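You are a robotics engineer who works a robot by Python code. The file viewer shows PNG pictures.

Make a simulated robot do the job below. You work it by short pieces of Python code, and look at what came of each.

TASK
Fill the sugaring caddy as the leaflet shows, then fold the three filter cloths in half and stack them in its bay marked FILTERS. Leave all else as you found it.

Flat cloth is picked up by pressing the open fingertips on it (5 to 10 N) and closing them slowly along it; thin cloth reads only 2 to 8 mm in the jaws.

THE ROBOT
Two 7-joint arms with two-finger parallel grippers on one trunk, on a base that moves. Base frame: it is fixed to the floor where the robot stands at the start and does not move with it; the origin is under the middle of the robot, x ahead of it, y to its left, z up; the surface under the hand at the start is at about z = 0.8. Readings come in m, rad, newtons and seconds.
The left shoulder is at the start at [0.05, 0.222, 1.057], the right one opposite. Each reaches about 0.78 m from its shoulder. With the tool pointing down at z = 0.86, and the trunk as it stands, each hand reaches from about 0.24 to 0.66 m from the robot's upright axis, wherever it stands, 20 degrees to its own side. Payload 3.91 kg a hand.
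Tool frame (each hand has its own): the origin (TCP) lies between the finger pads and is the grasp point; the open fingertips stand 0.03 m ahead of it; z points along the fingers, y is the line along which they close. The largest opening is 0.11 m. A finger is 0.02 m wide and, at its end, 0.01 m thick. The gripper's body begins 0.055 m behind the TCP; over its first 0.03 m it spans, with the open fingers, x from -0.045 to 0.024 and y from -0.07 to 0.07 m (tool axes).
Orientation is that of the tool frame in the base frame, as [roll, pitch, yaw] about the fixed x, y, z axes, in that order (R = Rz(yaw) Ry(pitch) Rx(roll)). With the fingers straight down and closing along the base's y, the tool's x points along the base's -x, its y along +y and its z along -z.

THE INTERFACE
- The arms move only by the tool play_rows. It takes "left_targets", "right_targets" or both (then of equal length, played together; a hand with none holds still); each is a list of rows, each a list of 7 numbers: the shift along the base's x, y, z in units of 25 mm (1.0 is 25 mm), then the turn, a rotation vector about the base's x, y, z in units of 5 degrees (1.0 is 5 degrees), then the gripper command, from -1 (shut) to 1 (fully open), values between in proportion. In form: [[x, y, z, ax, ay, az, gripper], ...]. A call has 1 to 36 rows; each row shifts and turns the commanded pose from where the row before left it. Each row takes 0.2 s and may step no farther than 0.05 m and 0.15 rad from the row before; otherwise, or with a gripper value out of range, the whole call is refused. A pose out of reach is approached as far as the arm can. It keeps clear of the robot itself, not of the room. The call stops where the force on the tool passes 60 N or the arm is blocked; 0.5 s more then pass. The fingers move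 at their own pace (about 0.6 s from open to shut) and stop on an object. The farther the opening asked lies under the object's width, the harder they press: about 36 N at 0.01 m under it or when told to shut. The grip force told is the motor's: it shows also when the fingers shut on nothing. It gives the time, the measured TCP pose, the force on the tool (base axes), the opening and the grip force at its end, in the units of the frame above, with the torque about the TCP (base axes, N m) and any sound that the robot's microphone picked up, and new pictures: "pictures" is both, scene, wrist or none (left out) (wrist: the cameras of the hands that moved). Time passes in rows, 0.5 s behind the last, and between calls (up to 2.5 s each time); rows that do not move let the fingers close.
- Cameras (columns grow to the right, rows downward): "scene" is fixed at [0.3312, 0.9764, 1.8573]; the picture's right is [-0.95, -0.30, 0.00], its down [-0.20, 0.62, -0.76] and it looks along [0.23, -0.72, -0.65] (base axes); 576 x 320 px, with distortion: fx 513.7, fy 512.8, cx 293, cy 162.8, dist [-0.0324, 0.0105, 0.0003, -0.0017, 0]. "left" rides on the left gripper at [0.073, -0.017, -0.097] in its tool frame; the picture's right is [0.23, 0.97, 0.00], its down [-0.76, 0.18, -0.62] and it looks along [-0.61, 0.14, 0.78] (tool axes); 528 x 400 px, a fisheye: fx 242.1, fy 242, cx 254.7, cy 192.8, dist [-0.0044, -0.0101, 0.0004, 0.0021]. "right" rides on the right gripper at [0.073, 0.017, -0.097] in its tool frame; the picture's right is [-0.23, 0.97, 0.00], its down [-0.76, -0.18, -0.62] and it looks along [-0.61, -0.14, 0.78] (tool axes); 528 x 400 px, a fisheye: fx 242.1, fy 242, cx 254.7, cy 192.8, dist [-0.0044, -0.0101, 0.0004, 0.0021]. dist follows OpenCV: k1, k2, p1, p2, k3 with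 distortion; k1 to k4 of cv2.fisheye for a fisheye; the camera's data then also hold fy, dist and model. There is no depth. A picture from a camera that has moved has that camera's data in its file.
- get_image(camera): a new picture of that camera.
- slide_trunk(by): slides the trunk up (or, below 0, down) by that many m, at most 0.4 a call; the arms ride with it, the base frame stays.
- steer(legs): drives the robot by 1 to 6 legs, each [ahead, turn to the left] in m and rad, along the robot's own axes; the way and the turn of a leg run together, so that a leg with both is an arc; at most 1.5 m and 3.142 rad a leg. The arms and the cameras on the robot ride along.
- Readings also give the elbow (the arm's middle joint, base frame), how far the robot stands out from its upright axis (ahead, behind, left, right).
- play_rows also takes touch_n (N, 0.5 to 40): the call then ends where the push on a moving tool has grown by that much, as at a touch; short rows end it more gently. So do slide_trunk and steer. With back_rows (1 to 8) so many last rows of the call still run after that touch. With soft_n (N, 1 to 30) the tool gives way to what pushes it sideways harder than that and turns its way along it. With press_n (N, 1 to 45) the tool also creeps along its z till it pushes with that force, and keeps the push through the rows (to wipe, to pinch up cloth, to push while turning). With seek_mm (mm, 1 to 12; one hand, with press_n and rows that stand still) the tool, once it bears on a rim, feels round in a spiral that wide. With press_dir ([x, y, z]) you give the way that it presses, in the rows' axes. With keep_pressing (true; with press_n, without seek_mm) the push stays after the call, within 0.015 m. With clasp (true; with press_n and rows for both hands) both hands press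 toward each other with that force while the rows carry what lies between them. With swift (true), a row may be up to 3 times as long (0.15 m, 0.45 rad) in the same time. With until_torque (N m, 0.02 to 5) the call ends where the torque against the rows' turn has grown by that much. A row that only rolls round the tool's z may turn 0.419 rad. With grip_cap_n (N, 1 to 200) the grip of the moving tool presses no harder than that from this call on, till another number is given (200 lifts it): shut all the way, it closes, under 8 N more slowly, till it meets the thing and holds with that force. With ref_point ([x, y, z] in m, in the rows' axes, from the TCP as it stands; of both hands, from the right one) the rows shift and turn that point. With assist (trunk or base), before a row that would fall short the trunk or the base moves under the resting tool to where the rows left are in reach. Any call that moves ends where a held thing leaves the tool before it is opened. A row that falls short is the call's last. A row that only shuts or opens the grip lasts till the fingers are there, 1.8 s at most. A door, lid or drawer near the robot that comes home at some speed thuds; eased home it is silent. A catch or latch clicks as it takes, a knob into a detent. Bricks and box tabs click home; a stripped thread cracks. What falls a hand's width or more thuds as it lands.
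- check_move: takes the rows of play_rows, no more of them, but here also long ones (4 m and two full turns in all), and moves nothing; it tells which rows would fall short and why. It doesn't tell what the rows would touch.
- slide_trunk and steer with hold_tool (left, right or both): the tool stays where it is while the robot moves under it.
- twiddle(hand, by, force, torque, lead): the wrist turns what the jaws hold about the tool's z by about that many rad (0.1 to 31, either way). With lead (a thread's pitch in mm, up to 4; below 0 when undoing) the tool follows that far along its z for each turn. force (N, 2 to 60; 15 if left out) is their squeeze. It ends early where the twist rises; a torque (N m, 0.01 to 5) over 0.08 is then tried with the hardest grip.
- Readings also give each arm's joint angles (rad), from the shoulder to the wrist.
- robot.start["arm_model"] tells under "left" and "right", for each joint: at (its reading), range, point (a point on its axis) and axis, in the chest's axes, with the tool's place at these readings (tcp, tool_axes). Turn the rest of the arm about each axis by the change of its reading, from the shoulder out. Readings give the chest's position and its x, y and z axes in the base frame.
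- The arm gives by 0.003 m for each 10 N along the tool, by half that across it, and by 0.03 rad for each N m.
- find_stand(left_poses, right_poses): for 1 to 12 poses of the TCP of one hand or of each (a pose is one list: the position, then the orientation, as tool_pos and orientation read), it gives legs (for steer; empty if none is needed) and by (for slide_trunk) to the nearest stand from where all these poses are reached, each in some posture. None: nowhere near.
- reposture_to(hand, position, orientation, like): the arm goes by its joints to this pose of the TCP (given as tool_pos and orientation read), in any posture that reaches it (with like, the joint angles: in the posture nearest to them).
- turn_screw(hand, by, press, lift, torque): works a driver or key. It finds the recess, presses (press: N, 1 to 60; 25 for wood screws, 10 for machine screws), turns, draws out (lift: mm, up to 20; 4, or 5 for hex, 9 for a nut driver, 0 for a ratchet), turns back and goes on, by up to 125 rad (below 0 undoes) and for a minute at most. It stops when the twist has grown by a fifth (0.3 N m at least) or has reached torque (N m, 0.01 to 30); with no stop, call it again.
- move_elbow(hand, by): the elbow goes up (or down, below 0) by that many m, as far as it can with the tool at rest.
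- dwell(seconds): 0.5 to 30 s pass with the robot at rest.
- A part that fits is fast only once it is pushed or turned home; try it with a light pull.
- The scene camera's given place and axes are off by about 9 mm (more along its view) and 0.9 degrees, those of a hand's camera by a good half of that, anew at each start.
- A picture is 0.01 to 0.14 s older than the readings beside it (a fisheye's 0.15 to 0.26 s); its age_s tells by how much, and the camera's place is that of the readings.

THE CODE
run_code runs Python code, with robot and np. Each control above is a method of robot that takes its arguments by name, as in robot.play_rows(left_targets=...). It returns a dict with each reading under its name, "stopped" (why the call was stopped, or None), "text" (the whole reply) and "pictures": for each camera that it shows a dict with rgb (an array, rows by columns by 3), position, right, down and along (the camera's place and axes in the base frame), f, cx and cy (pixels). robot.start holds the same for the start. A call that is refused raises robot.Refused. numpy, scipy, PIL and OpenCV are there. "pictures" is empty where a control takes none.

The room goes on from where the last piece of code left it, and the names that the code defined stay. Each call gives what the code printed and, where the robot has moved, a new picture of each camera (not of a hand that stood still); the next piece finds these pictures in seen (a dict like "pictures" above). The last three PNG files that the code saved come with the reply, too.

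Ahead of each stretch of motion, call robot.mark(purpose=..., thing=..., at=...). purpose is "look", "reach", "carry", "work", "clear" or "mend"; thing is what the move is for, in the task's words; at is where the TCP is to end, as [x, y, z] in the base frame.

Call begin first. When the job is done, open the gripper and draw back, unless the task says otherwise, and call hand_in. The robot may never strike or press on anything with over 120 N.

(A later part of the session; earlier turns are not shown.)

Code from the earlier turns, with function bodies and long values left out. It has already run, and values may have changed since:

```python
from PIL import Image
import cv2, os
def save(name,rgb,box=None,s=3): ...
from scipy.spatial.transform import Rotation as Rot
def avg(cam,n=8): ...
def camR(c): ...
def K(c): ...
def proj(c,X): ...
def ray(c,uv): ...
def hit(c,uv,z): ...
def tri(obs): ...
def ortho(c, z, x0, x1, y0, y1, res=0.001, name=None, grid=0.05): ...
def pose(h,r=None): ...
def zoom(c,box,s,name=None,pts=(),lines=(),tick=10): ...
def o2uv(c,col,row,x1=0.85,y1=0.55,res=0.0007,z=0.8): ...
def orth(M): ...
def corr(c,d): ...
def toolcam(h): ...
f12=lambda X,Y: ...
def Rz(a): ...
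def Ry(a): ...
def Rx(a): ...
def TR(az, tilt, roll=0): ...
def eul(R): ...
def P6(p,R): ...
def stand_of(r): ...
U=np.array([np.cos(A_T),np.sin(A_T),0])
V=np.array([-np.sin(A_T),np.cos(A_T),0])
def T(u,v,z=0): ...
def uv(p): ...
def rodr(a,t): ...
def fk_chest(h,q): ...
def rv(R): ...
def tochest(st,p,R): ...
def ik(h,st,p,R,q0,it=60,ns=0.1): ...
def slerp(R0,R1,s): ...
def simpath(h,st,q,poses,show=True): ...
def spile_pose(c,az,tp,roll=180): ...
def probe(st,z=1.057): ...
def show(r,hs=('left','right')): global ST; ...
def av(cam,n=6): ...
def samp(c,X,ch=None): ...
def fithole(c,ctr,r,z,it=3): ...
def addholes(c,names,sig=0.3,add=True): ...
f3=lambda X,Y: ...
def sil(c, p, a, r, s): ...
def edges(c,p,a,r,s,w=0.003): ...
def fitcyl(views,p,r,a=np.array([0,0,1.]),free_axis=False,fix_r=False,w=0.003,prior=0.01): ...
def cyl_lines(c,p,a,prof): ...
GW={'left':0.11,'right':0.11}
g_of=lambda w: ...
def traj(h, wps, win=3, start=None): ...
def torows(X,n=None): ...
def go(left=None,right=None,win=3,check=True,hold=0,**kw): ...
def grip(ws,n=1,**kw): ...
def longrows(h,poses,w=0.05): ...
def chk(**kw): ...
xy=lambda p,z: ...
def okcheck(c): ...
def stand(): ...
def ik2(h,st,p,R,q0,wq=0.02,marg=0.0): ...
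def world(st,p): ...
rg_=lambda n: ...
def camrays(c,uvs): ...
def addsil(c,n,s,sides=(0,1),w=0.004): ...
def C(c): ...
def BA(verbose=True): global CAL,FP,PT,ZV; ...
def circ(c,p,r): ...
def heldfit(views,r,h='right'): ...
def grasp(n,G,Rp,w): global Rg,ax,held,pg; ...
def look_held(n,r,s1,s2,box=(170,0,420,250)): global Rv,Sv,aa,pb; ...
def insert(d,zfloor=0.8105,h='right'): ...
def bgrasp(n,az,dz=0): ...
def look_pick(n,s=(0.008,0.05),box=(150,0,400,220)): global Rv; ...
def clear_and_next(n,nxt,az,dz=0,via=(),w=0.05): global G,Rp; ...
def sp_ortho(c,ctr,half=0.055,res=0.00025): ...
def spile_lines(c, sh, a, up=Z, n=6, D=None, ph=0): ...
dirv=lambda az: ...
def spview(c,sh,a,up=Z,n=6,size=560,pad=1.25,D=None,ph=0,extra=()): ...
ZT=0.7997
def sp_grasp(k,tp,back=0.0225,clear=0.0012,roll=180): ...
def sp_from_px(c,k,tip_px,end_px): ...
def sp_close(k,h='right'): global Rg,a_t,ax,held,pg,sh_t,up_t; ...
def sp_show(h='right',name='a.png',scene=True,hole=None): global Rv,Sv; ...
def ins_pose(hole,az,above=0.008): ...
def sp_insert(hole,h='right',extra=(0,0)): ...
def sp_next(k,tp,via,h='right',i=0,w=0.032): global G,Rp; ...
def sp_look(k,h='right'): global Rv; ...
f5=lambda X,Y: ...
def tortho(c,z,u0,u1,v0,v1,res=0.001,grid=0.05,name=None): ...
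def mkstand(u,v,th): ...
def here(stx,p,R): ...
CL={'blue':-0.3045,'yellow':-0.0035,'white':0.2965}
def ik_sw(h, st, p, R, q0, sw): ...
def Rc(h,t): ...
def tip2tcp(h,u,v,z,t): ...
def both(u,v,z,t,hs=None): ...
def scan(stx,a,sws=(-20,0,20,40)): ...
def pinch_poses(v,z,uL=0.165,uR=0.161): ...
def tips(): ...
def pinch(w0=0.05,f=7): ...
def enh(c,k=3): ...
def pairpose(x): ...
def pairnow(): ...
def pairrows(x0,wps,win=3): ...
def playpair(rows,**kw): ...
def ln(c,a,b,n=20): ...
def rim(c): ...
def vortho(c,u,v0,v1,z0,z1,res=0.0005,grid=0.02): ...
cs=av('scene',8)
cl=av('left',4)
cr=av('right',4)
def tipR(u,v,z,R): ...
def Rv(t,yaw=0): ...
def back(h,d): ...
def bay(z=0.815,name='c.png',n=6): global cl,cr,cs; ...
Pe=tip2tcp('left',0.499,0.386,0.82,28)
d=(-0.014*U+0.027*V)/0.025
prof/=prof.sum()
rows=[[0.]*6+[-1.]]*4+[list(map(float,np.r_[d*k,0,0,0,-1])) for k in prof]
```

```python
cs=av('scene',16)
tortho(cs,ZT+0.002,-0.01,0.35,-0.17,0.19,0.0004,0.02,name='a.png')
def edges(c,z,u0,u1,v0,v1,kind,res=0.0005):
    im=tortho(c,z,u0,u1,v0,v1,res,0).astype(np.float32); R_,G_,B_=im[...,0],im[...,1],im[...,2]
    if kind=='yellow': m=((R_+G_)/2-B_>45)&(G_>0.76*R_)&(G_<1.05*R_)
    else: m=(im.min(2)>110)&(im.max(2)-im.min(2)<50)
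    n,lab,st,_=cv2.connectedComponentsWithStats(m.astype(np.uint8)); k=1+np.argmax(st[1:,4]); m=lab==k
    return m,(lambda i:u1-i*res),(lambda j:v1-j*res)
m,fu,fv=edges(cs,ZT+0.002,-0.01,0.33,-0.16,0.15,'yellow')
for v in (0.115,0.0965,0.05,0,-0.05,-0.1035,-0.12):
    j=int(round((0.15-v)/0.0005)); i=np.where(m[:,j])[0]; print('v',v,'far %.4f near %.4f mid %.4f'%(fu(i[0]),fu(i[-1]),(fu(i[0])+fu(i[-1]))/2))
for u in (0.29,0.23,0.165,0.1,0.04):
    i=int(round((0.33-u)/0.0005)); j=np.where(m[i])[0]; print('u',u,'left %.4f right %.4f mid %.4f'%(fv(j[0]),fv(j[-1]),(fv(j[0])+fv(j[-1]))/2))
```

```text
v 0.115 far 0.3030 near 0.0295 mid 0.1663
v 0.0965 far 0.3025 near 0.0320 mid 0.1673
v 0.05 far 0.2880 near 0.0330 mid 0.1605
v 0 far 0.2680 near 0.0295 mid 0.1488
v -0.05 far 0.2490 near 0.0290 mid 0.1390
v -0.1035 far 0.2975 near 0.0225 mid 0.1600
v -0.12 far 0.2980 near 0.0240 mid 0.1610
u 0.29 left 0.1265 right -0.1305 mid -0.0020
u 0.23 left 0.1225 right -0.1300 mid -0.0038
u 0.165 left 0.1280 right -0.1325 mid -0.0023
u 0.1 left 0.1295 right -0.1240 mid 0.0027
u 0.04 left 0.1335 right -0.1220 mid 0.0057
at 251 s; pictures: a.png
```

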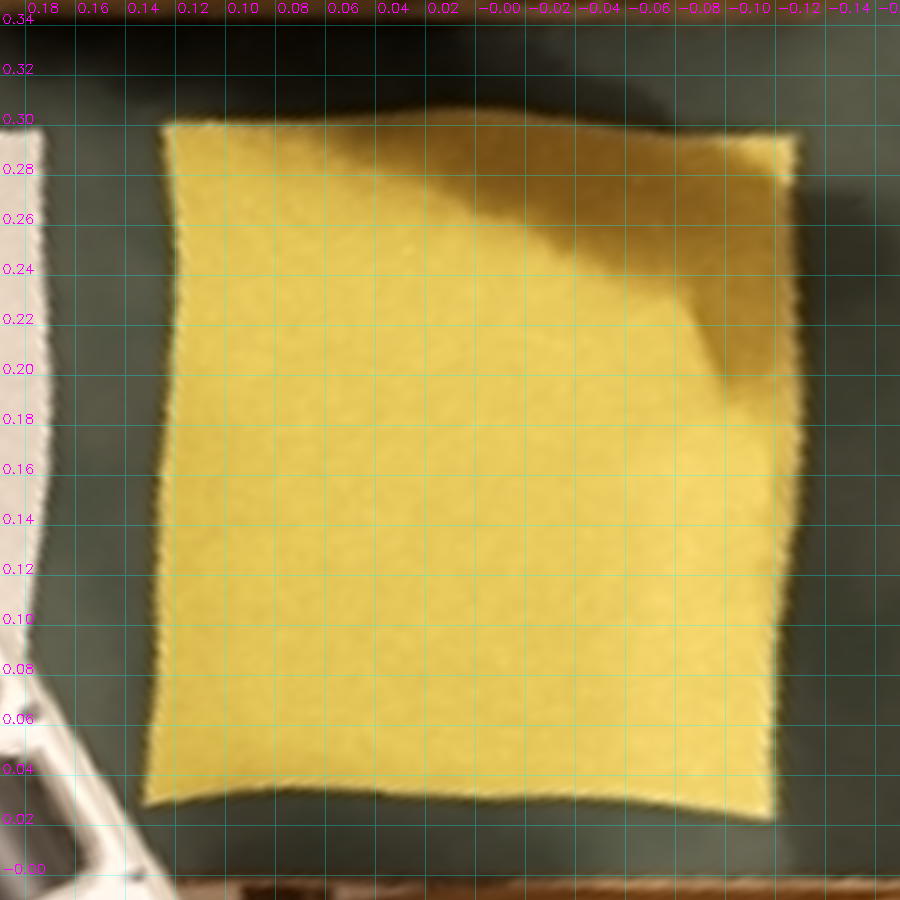

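```python
CL['yellow']=0.0
P=pinch_poses(0.0,0.806,0.1645,0.1595); Ph=pinch_poses(0.0,0.845,0.1645,0.1595); W0=0.036
robot.mark(purpose='reach',thing='yellow filter cloth',at=list(map(float,P['left'][0])))
Lw=[(*tip2tcp('left',0.494,0.381,0.85,28),0,0.02),(*tip2tcp('left',0.45,0.372,0.895,26),0.012,0.04),(*tip2tcp('left',0.29,0.32,0.915,12),W0,0.04),(*tip2tcp('left',0.18,0.14,0.88,1),W0,0.04),(*Ph['left'],W0,0.03),(*P['left'],W0,0.015)]
Rw=[(*tip2tcp('right',0.41,0.168,0.925,24),0.02,0.025),(*tip2tcp('right',0.29,0.125,0.93,12),W0,0.04),(*tip2tcp('right',0.175,-0.06,0.885,1),W0,0.04),(*Ph['right'],W0,0.03),(*P['right'],W0,0.013)]
XL=traj('left',Lw); XR=traj('right',Rw); n=max(int(np.ceil((len(X)-1)/20)) for X in(XL,XR)); print(n)
def samp(X,n):
    idx=np.linspace(0,len(X)-1,n+1); Y=np.stack([np.interp(idx,np.arange(len(X)),X[:,j]) for j in range(8)],1); Rr=Rot.from_quat(Y[:,3:7]).as_matrix()
    return [np.r_[uv(y[:3]+0.03*R[:,2]),(y[:3]+0.03*R[:,2])[2]] for y,R in zip(Y,Rr)]
for a,b in zip(samp(XL,n),samp(XR,n)): print(a.round(3),b.round(3),round(a[1]-b[1],3))
```

```text
20
[0.5   0.383 0.819] [0.424 0.167 0.885] 0.215
[0.499 0.382 0.823] [0.423 0.168 0.888] 0.215
[0.497 0.382 0.833] [0.42  0.168 0.898] 0.214
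[0.486 0.38  0.852] [0.409 0.165 0.91 ] 0.214
[0.466 0.375 0.874] [0.387 0.159 0.922] 0.215
[0.435 0.366 0.891] [0.358 0.149 0.927] 0.217
[0.398 0.355 0.901] [0.324 0.135 0.928] 0.22
[0.359 0.343 0.906] [0.294 0.116 0.926] 0.227
[0.322 0.328 0.91 ] [0.27  0.091 0.921] 0.237
[0.29  0.307 0.91 ] [0.25  0.061 0.914] 0.246
[0.265 0.278 0.907] [0.231 0.03  0.907] 0.248
[0.244 0.244 0.9  ] [ 0.212 -0.001  0.899] 0.245
[0.223 0.21  0.894] [ 0.194 -0.031  0.891] 0.241
[0.203 0.177 0.887] [ 0.179 -0.057  0.88 ] 0.234
[0.186 0.147 0.876] [ 0.168 -0.078  0.865] 0.225
[0.173 0.122 0.863] [ 0.163 -0.091  0.849] 0.213
[0.167 0.107 0.846] [ 0.16  -0.098  0.835] 0.206
[0.165 0.101 0.83 ] [ 0.16  -0.1    0.823] 0.201
[0.164 0.1   0.817] [ 0.16  -0.1    0.813] 0.2
[0.164 0.1   0.81 ] [ 0.16  -0.1    0.808] 0.2
[0.164 0.1   0.807] [ 0.16  -0.1    0.806] 0.2
at 251 s; pictures: none, as the robot has not moved
```

```python
r=go(left=Lw,right=Rw); tips()
def tableview(v,name='c.png',z=ZT+0.002):
    global cs,cl,cr
    cs=av('scene',10); cl=av('left',6); cr=av('right',6)
    A=tortho(cl,z,-0.01,0.34,v,v+0.17,0.0005,0.02); B=tortho(cr,z,-0.01,0.34,v-0.17,v,0.0005,0.02); S=tortho(cs,z,-0.01,0.34,v-0.17,v+0.17,0.0005,0.02)
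    Image.fromarray(np.hstack([A,B,S])).save(name)
tableview(0.0); Y0=(cs,cl,cr)
tortho(cs,0.815,0.32,0.58,0.06,0.46,0.0004,0.02,name='a.png')
```

```text
t 255.4 stopped: None | base [0.1925, 0.1306, 0.024] chest [0.1907, 0.1311, 1.0665]
left [0.5231, 0.1295, 0.8331] [179.2  -9.6 -97.2] F [1.0, -0.8, 3.8] M [0.08, -0.12, 0.21] w 0.0344 gf 0.2 q [1.337, 0.363, -1.496, 1.979, -1.742, 1.484, -0.122] elb [0.5111, 0.4481, 1.002]
right [0.493, -0.078, 0.8361] [-180.    -4.8   82.5] F [-0.9, 0.8, 0.5] M [-0.19, -0.07, 0.11] w 0.0344 gf 0.1 q [1.379, 1.206, -1.543, 2.405, -1.712, 1.436, -0.215] elb [0.375, -0.358, 1.043]
>> ["left joints allow a turn about the tool's z of: [2.793, -3.316]", "right joints allow a turn about the tool's z of: [3.142, -2.793]"]
  n 20 left err mm [-1.4  2.9 -3.4] deg [0.47 0.71 0.14]
  n 20 right err mm [0.4 0.8 0.2] deg [-0.19  0.   -0.05]
left tip uvz [0.1624 0.1029] 0.8035
right tip uvz [ 0.1598 -0.0992] 0.8062
at 255 s; pictures: scene, right, left, c.png, a.png
```

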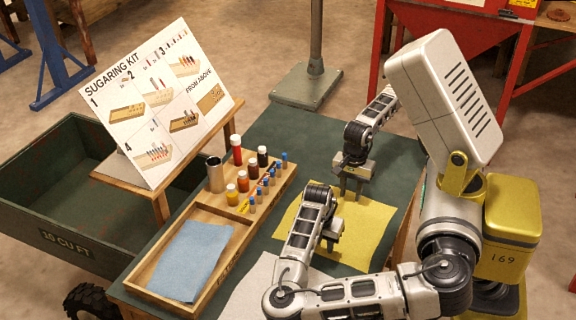

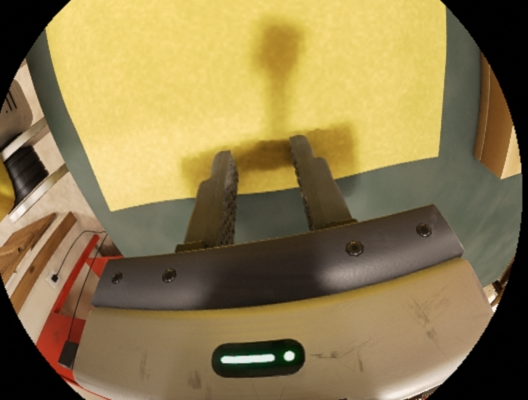

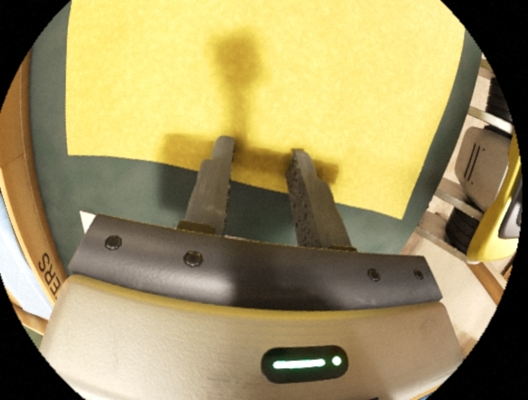

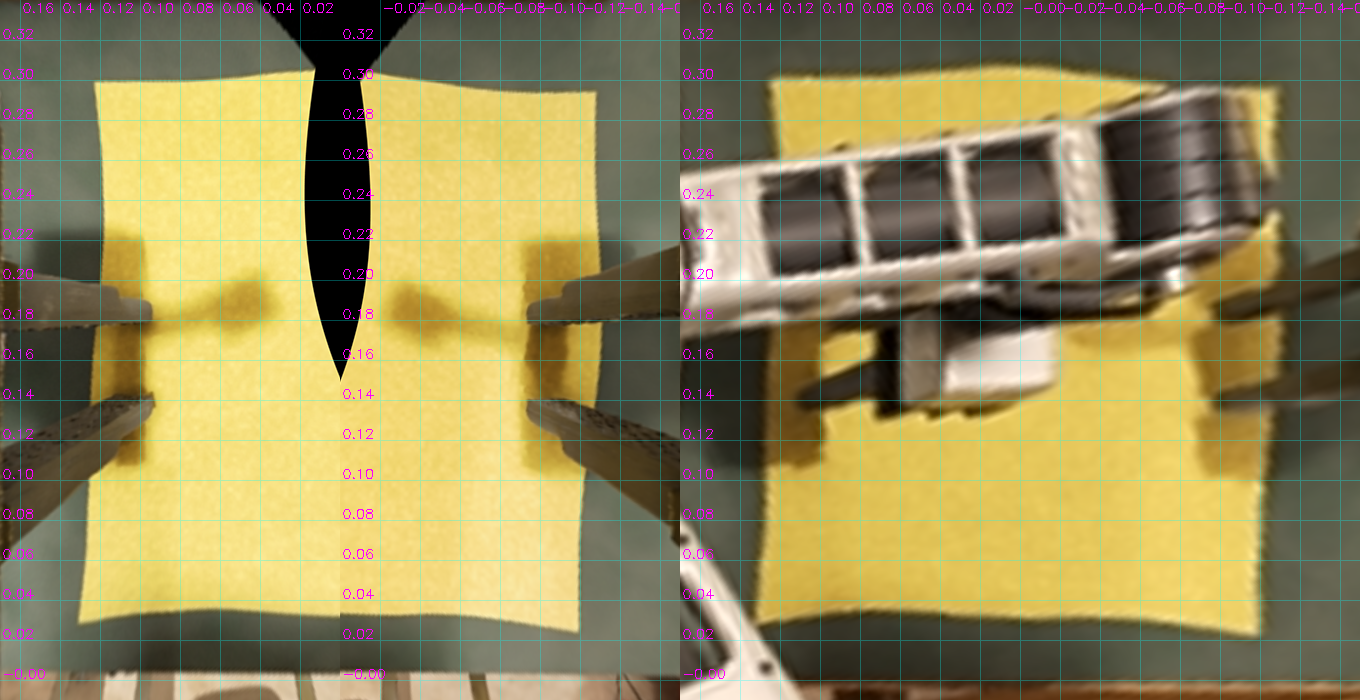

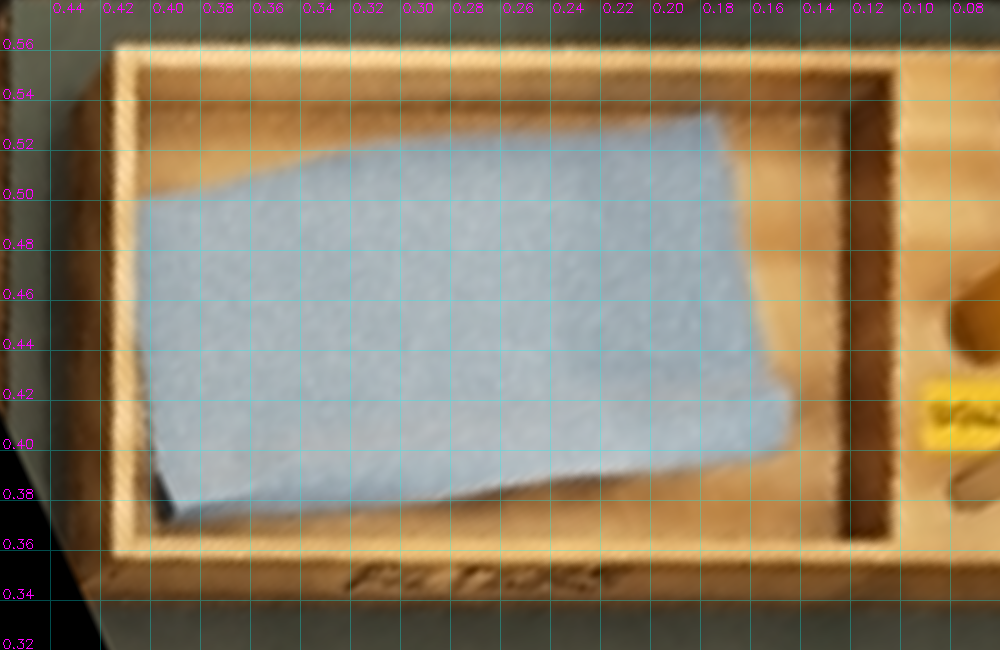

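```python
def levelrows(h,frac=1.0):
    p,R=pose(h); ang=-np.arcsin(R[2,1])*frac; w=R[:,0]*ang*np.sign(np.cross(R[:,0],R[:,1])[2])
    R2=Rot.from_rotvec(w).as_matrix()@R; tip=p+0.03*R[:,2]; p2=tip-0.03*R2[:,2]
    print(h,'y_z before',R[2,1].round(4),'after',R2[2,1].round(4)); return np.r_[(p2-p)/0.025,w/np.radians(5)]
def pinch2(w0,f=9,lev={'left':0.7,'right':0.0}):
    ws=[w0]*4+list(np.linspace(w0,0,9)[1:])+[0,0]; rows={}
    for h in('left','right'):
        rr=[[0.]*6+[g_of(w)] for w in ws]; rr[0][:6]=list(map(float,levelrows(h,lev[h]))); rows[h+'_targets']=rr
    r=robot.play_rows(**rows,press_n=f,press_dir=[0,0,-1]); GW.update(left=0,right=0); show(r); tips()
robot.mark(purpose='work',thing='yellow filter cloth: pinch its mid-line',at=list(map(float,pose('left')[0])))
pinch2(0.036)
tableview(0.0)
```

```text
left y_z before 0.0134 after 0.0042
right y_z before 0.0004 after 0.0004
t 264.6 stopped: None | base [0.1926, 0.1306, 0.024] chest [0.1901, 0.1313, 1.0664]
left [0.5225, 0.1291, 0.8327] [179.9  -9.8 -97.2] F [-2.1, 0.2, 9.4] M [0.0, -0.02, 0.27] w 0.009 gf 14.8 q [1.335, 0.365, -1.497, 1.986, -1.756, 1.48, -0.115] elb [0.511, 0.448, 1.001]
right [0.4942, -0.0776, 0.8323] [179.8  -5.2  82.6] F [-0.1, 1.1, 7.8] M [-0.14, -0.24, 0.01] w 0.0022 gf 36.1 q [1.361, 1.206, -1.541, 2.398, -1.726, 1.426, -0.222] elb [0.375, -0.358, 1.041]
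>> ["left joints allow a turn about the tool's z of: [2.793, -3.316]", "right joints allow a turn about the tool's z of: [3.142, -2.793]"]
left tip uvz [0.1622 0.1023] 0.8031
right tip uvz [ 0.161  -0.0985] 0.8024
at 265 s; pictures: scene, right, left, c.png
```

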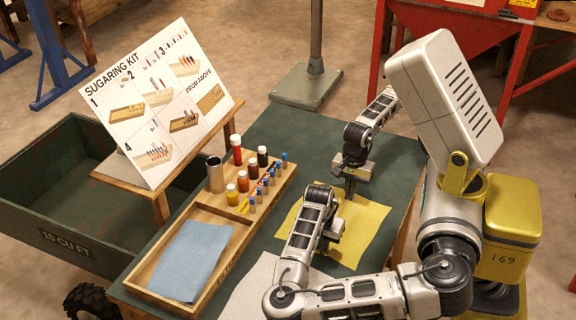

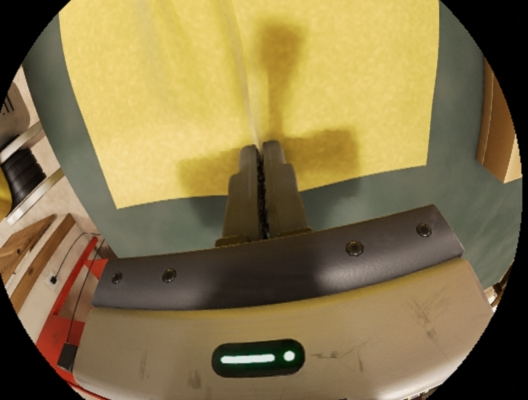

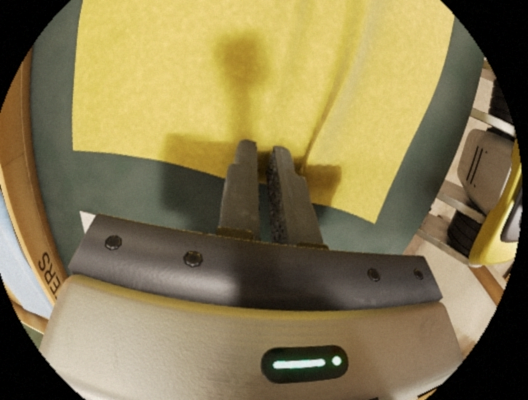

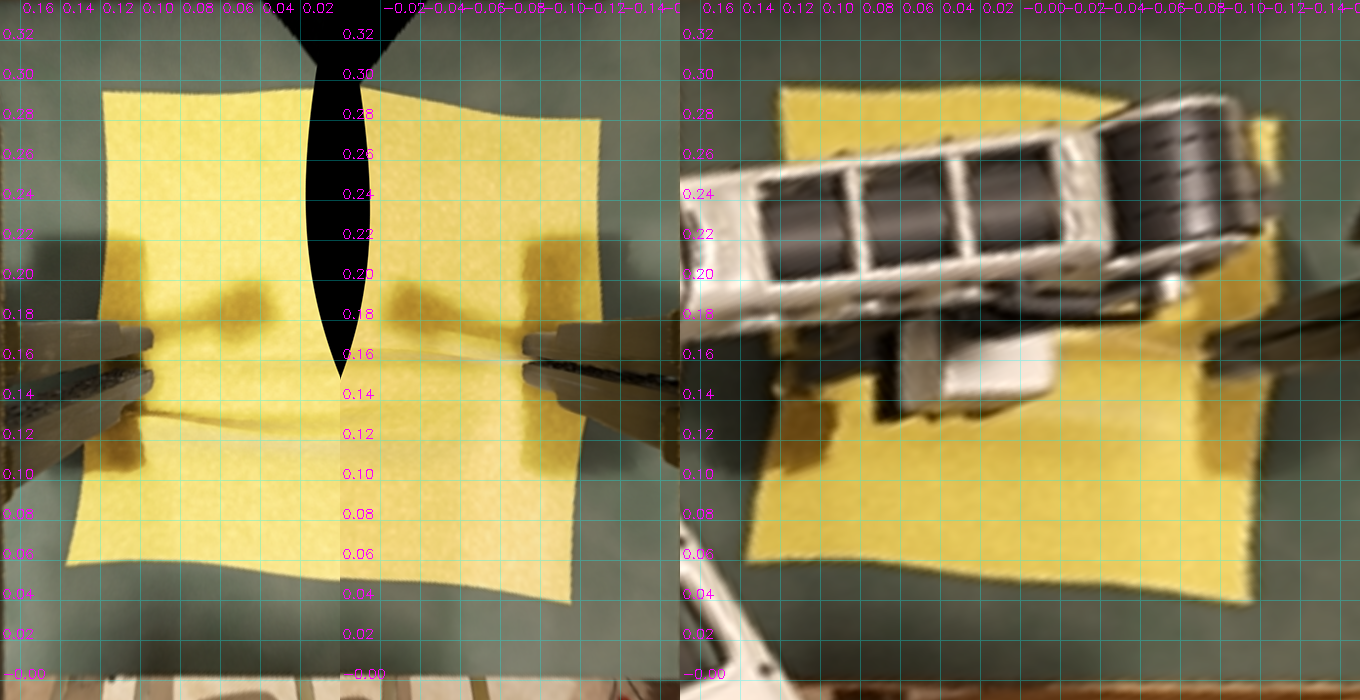

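```python
zoom(cl,(190,60,400,250),6,'a.png'); zoom(cr,(170,60,360,250),6,'b.png')
r=show(robot.dwell(seconds=0.5))
```

```text
t 265.1 stopped: None | base [0.1925, 0.1306, 0.024] chest [0.1901, 0.1313, 1.0664]
left [0.5225, 0.1291, 0.8327] [180.   -9.7 -97.2] F [-2.2, 0.4, 9.6] M [0.0, 0.01, 0.29] w 0.009 gf 14.8 q [1.335, 0.365, -1.497, 1.986, -1.756, 1.48, -0.115] elb [0.511, 0.448, 1.001]
right [0.4942, -0.0776, 0.8323] [179.8  -5.2  82.6] F [0.0, 1.1, 7.3] M [-0.14, -0.24, 0.01] w 0.0022 gf 36.2 q [1.361, 1.206, -1.541, 2.398, -1.726, 1.426, -0.222] elb [0.375, -0.358, 1.041]
at 265 s; pictures: scene, a.png, b.png
```

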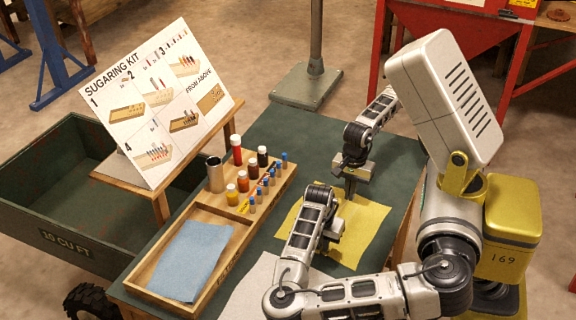

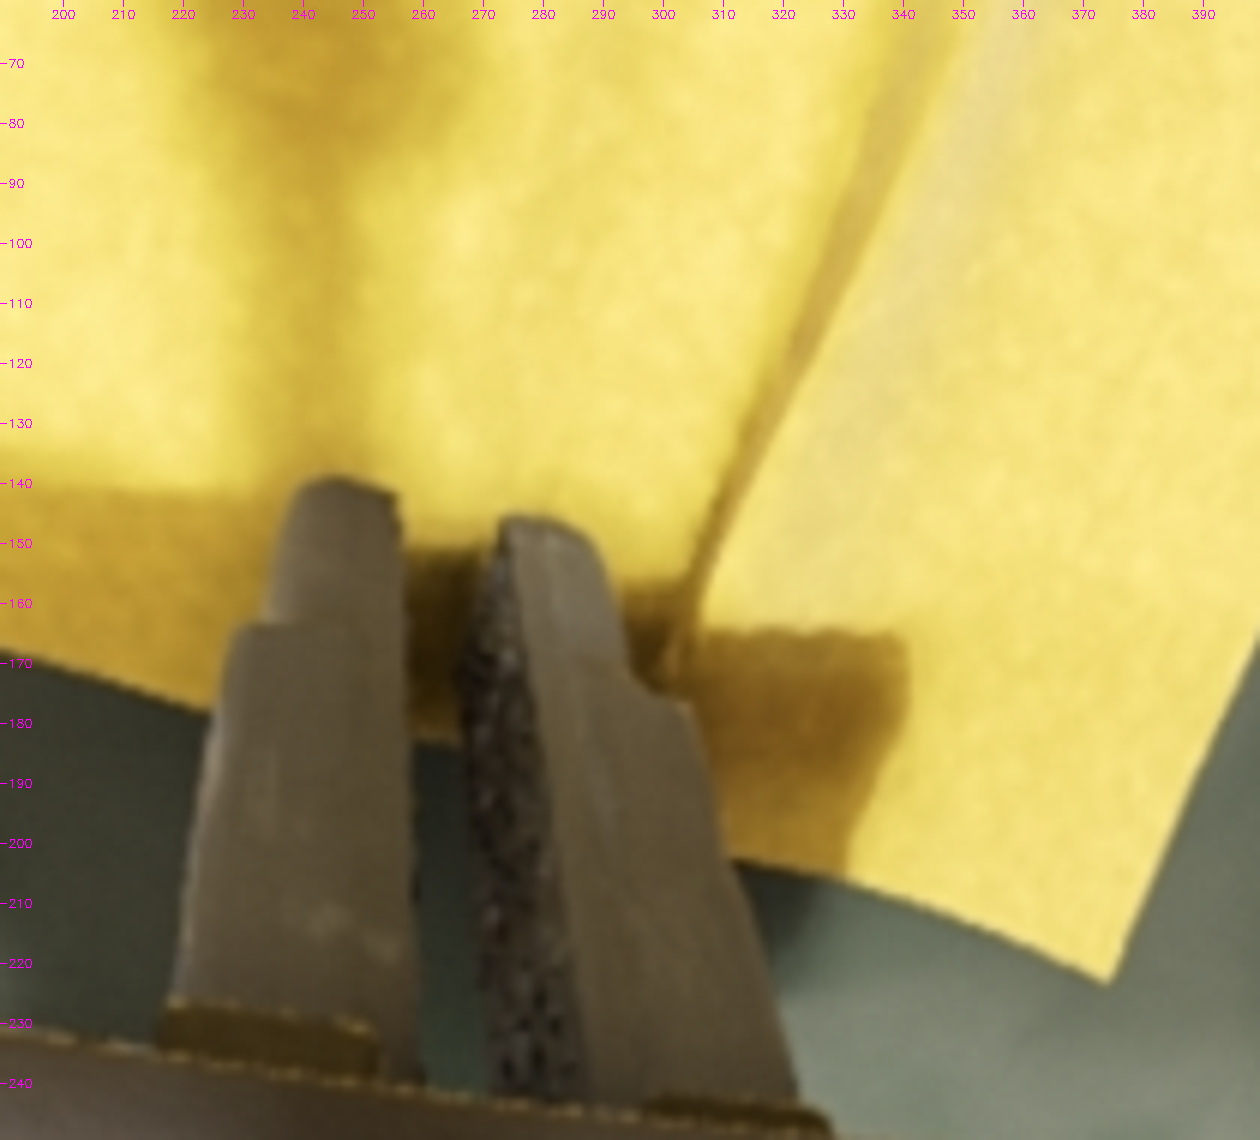

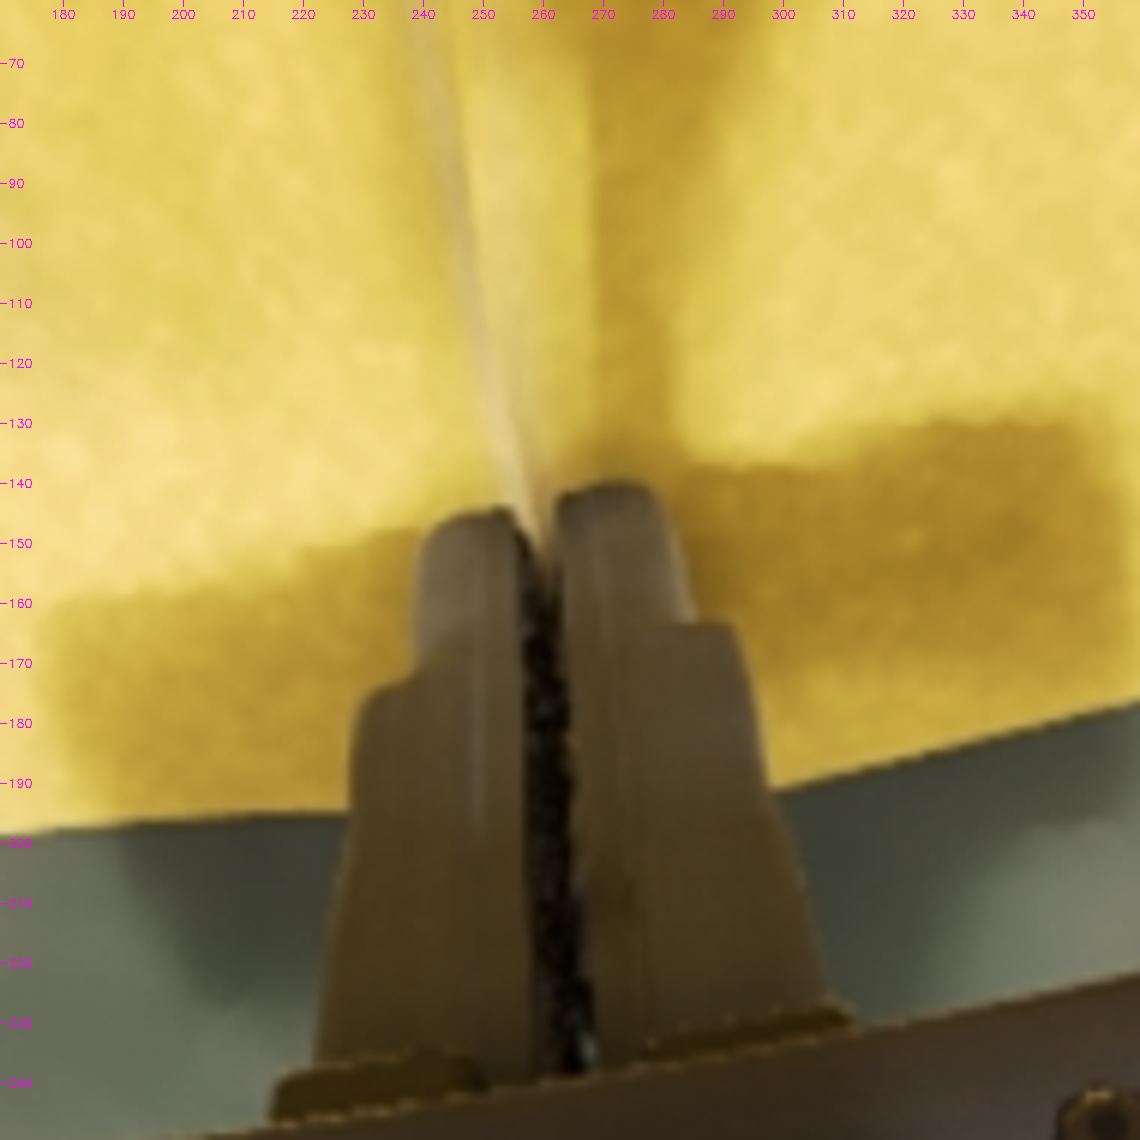

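```python
Pl=tip2tcp('left',0.164,0.101,0.818,0)
robot.mark(purpose='mend',thing='yellow filter cloth: pinch anew with the left hand',at=list(map(float,Pl[0])))
GW['left']=0.009
r=go(left=[(*tip2tcp('left',0.163,0.101,0.812,0),0.012,0.01),(*Pl,0.044,0.004)],win=1,grip_cap_n=200); tips()
tableview(0.0); zoom(cl,(190,60,400,250),6,'a.png')
```

```text
t 266.3 stopped: None | base [0.1926, 0.1306, 0.024] chest [0.1906, 0.1312, 1.0664]
left [0.5248, 0.1283, 0.8451] [179.9  -9.7 -97.7] F [-0.4, -0.6, 0.4] M [0.08, -0.15, 0.03] w 0.0438 gf 0.1 q [1.358, 0.36, -1.477, 1.983, -1.724, 1.499, -0.124] elb [0.513, 0.447, 1.008]
>> ["left joints allow a turn about the tool's z of: [2.793, -3.316]"]
  n 4 left err mm [ 0.7  0.7 -2.4] deg [ 0.33  0.05 -0.25]
left tip uvz [0.1645 0.1019] 0.8155
right tip uvz [ 0.1611 -0.0985] 0.8024
at 266 s; pictures: scene, left, c.png, a.png
```

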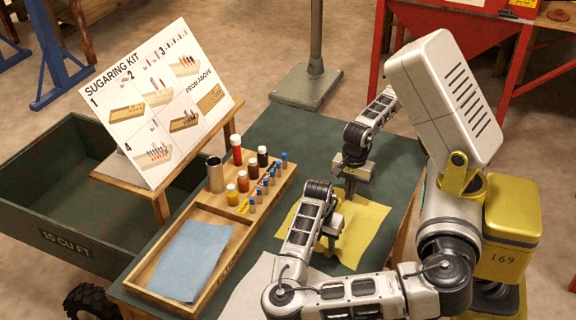

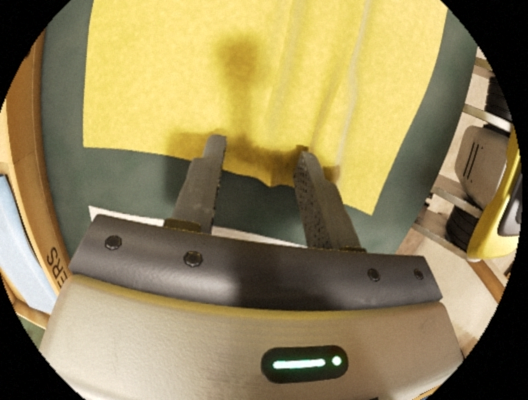

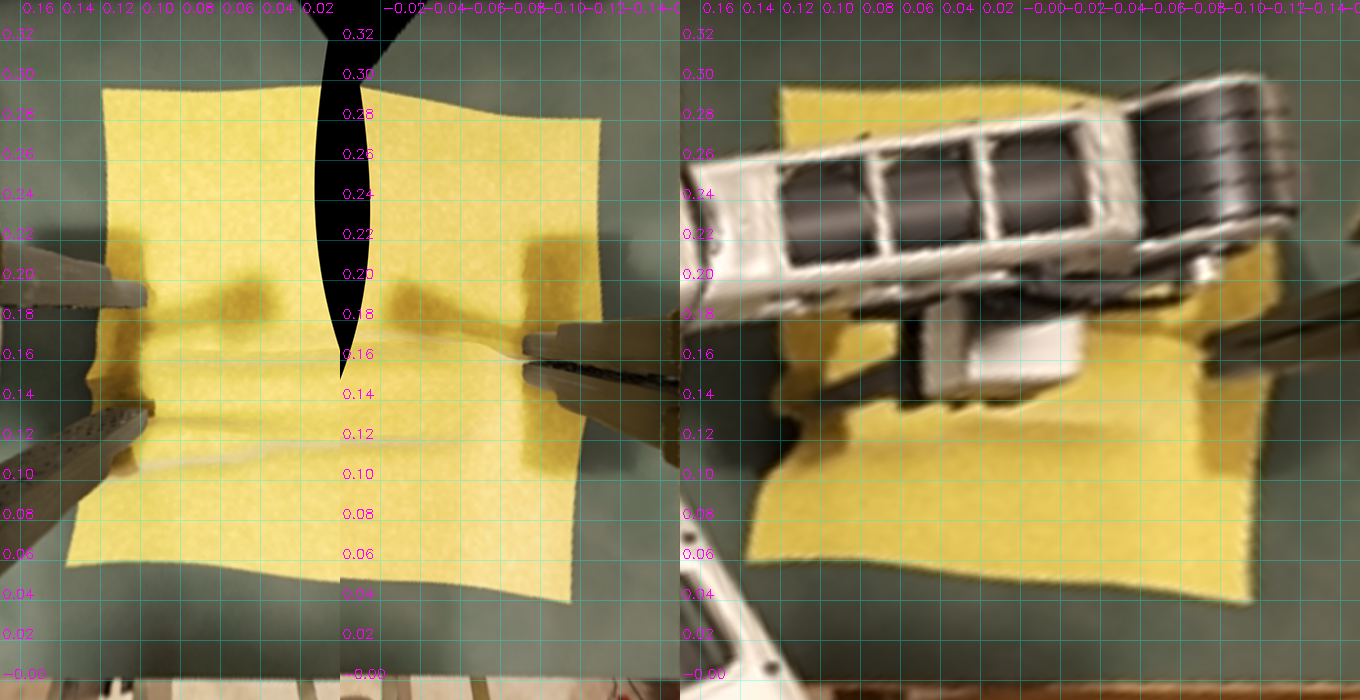

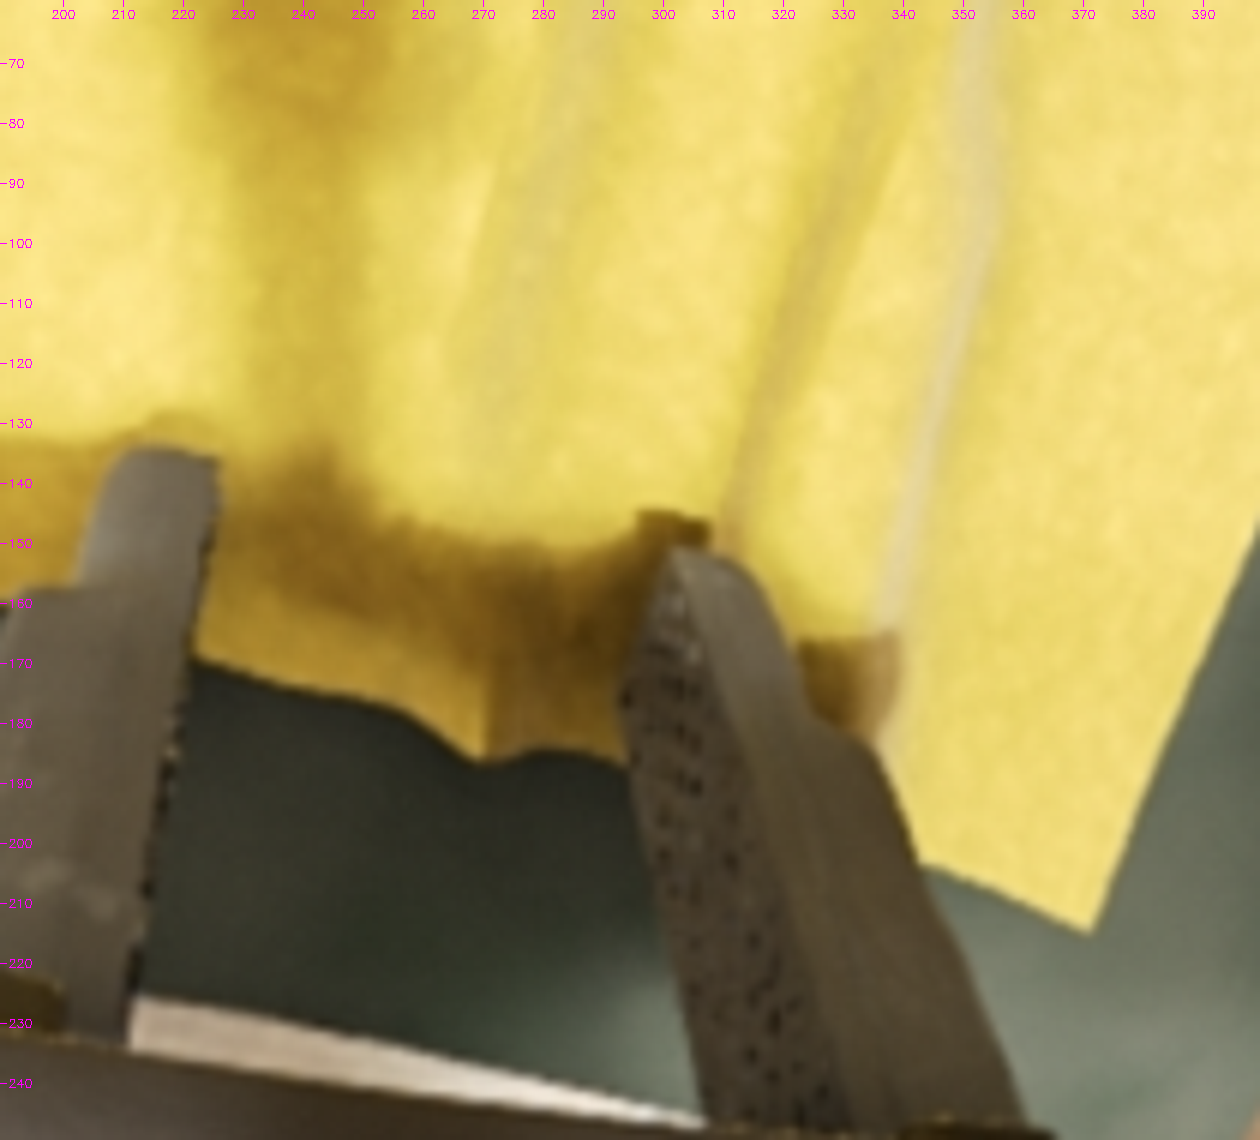

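```python
Pl=tip2tcp('left',0.1645,0.101,0.806,0)
robot.mark(purpose='mend',thing='yellow filter cloth: pinch anew with the left hand',at=list(map(float,Pl[0])))
r=go(left=[(*Pl,0.044,0.008)],win=1)
ws=[0.044]*3+list(np.linspace(0.044,0,10)[1:])+[0,0]
r=show(robot.play_rows(left_targets=[[0.]*6+[g_of(w)] for w in ws],press_n=7,press_dir=[0,0,-1]),['left']); GW['left']=0; tips()
tableview(0.0); zoom(cl,(190,60,400,250),6,'a.png')
```

```text
t 267.2 stopped: None | base [0.1926, 0.1306, 0.024] chest [0.1906, 0.1313, 1.0664]
left [0.5244, 0.1274, 0.8347] [-179.9  -10.2  -97.2] F [-0.4, 1.0, 1.6] M [-0.02, -0.19, 0.19] w 0.0438 gf 0.1 q [1.337, 0.363, -1.492, 1.983, -1.754, 1.477, -0.117] elb [0.511, 0.448, 1.002]
>> ["left joints allow a turn about the tool's z of: [2.793, -3.316]"]
  n 3 left err mm [-0.2 -0.2 -0.8] deg [-0.21 -0.06  0.24]
t 271.8 stopped: None | base [0.1925, 0.1306, 0.024] chest [0.1903, 0.1312, 1.0664]
left [0.524, 0.1272, 0.8329] [-179.8  -10.4  -97.5] F [-2.1, 0.1, 6.4] M [0.06, -0.12, 0.1] w 0.0062 gf 25.6 q [1.332, 0.365, -1.494, 1.983, -1.759, 1.471, -0.124] elb [0.511, 0.449, 1.001]
>> ["left joints allow a turn about the tool's z of: [2.793, -3.316]"]
left tip uvz [0.164  0.1003] 0.8034
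right tip uvz [ 0.1611 -0.0985] 0.8024
at 272 s; pictures: scene, left, c.png, a.png
```

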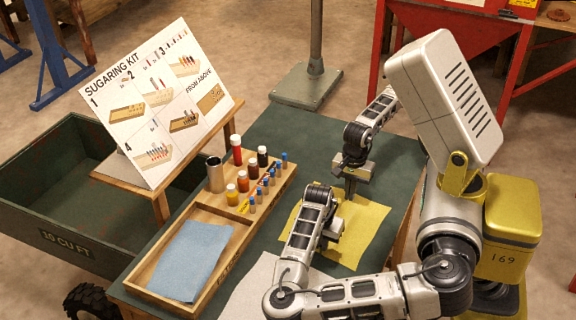

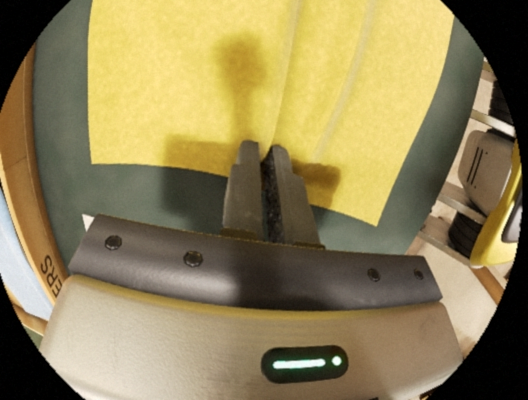

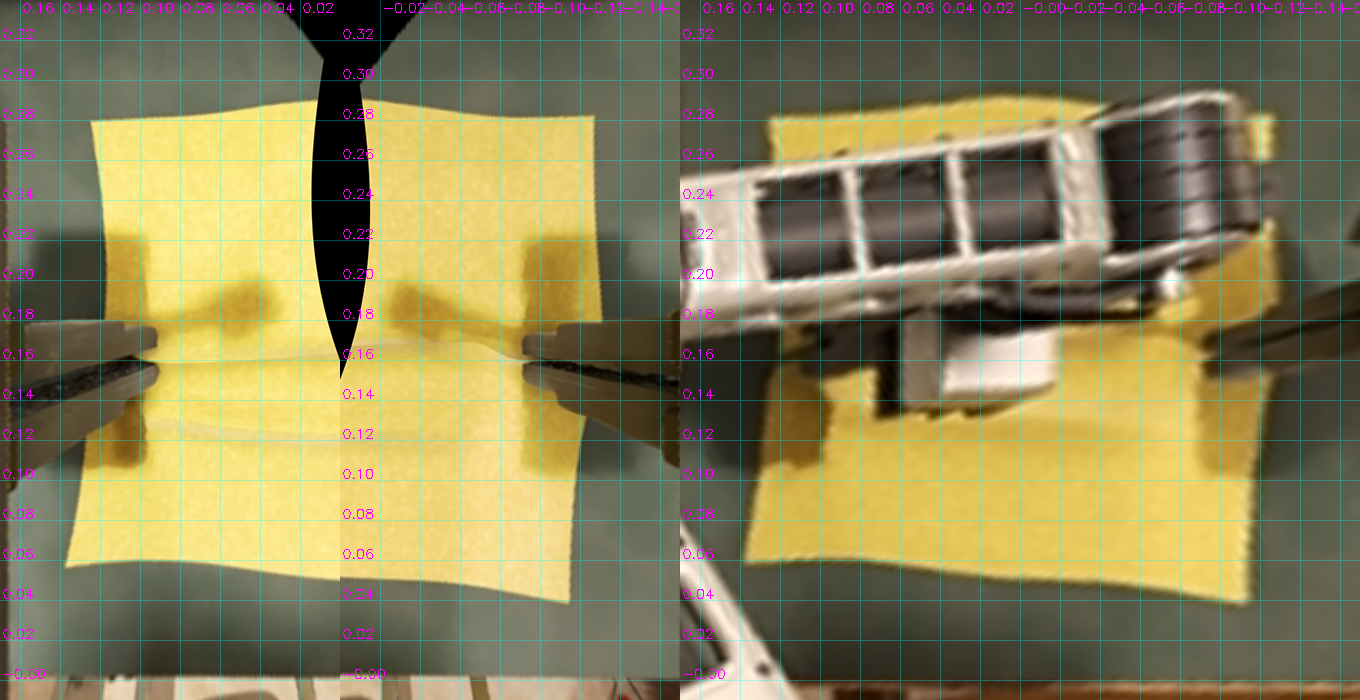

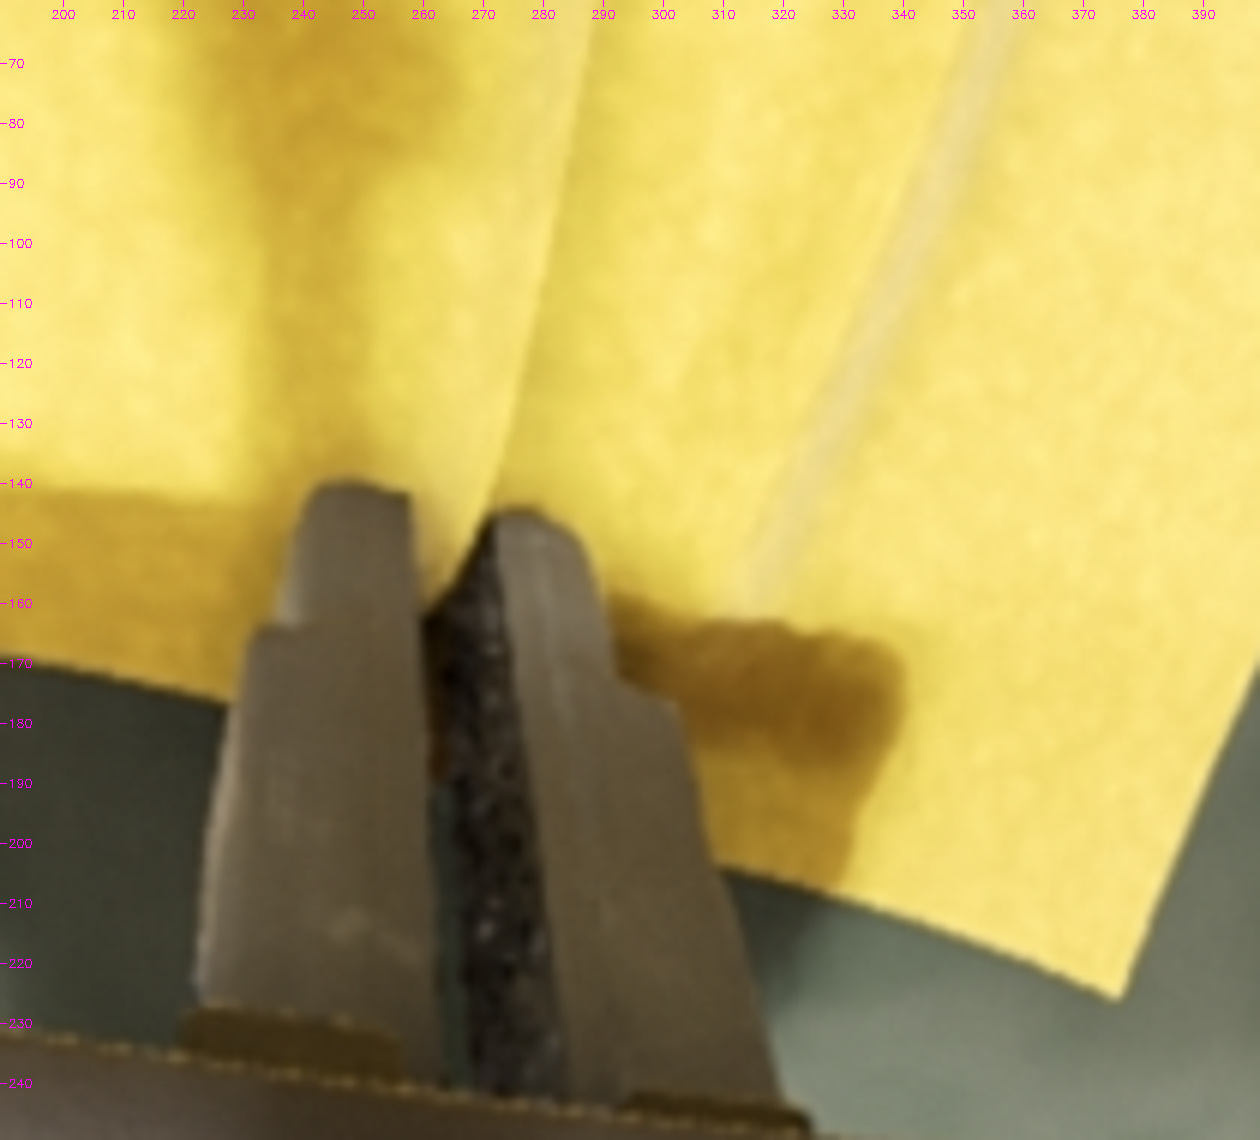

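```python
c,z,yaw,d=pairnow(); print(c,z,yaw,d)
rows,Y=pairrows([c[0],c[1],z,0,yaw],[(c[0],c[1],0.84,0,yaw,0.012),(c[0]+0.003,c[1],0.93,0,yaw,0.022),(0.19,0.04,0.975,3,0,0.028)],win=2)
robot.mark(purpose='work',thing='yellow filter cloth: lift by its mid-line so it hangs folded',at=list(map(float,both(0.19,0.04,0.975,3)['left'][0])))
r=playpair(rows)
cs=av('scene',8); cl=av('left',4); cr=av('right',4)
zoom(cs,(240,120,420,290),6,'a.png')
Image.fromarray(np.hstack([np.clip(cl['rgb'],0,255),np.clip(cr['rgb'],0,255)]).astype(np.uint8)).resize((1584,600)).save('b.png')
```

```text
[0.16258081 0.00090335] 0.8029073049287638 -0.8332214981218282 0.19884652912867634
left resid mm [-0.2 -0.3  0.4] [-0.5 -0.1  0.8]
right resid mm [ 0.   0.5 -0.5] [ 0.1 -0.2  0.9]
t 274.7 stopped: None | base [0.1925, 0.1306, 0.024] chest [0.1909, 0.131, 1.0664]
left [0.5543, 0.1631, 1.0021] [-177.3   -9.6  -97.9] F [-0.5, -1.2, 0.1] M [-0.05, -0.25, 0.01] w 0.0029 gf 12.7 q [1.625, 0.414, -1.21, 1.902, -1.405, 1.742, -0.202] elb [0.512, 0.464, 1.089]
right [0.5256, -0.0432, 1.0016] [177.6  -4.9  82.8] F [-2.2, 1.7, -1.2] M [-0.15, -0.35, -0.12] w 0.0021 gf 35.7 q [1.749, 0.972, -1.285, 2.211, -1.251, 1.761, -0.124] elb [0.431, -0.321, 1.105]
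>> ["left joints allow a turn about the tool's z of: [2.793, -3.316]", "right joints allow a turn about the tool's z of: [3.142, -2.793]"]
left tip uvz [0.1907 0.1402] 0.9726
right tip uvz [ 0.1888 -0.0604] 0.9717
at 276 s; pictures: scene, right, left, a.png, b.png
```

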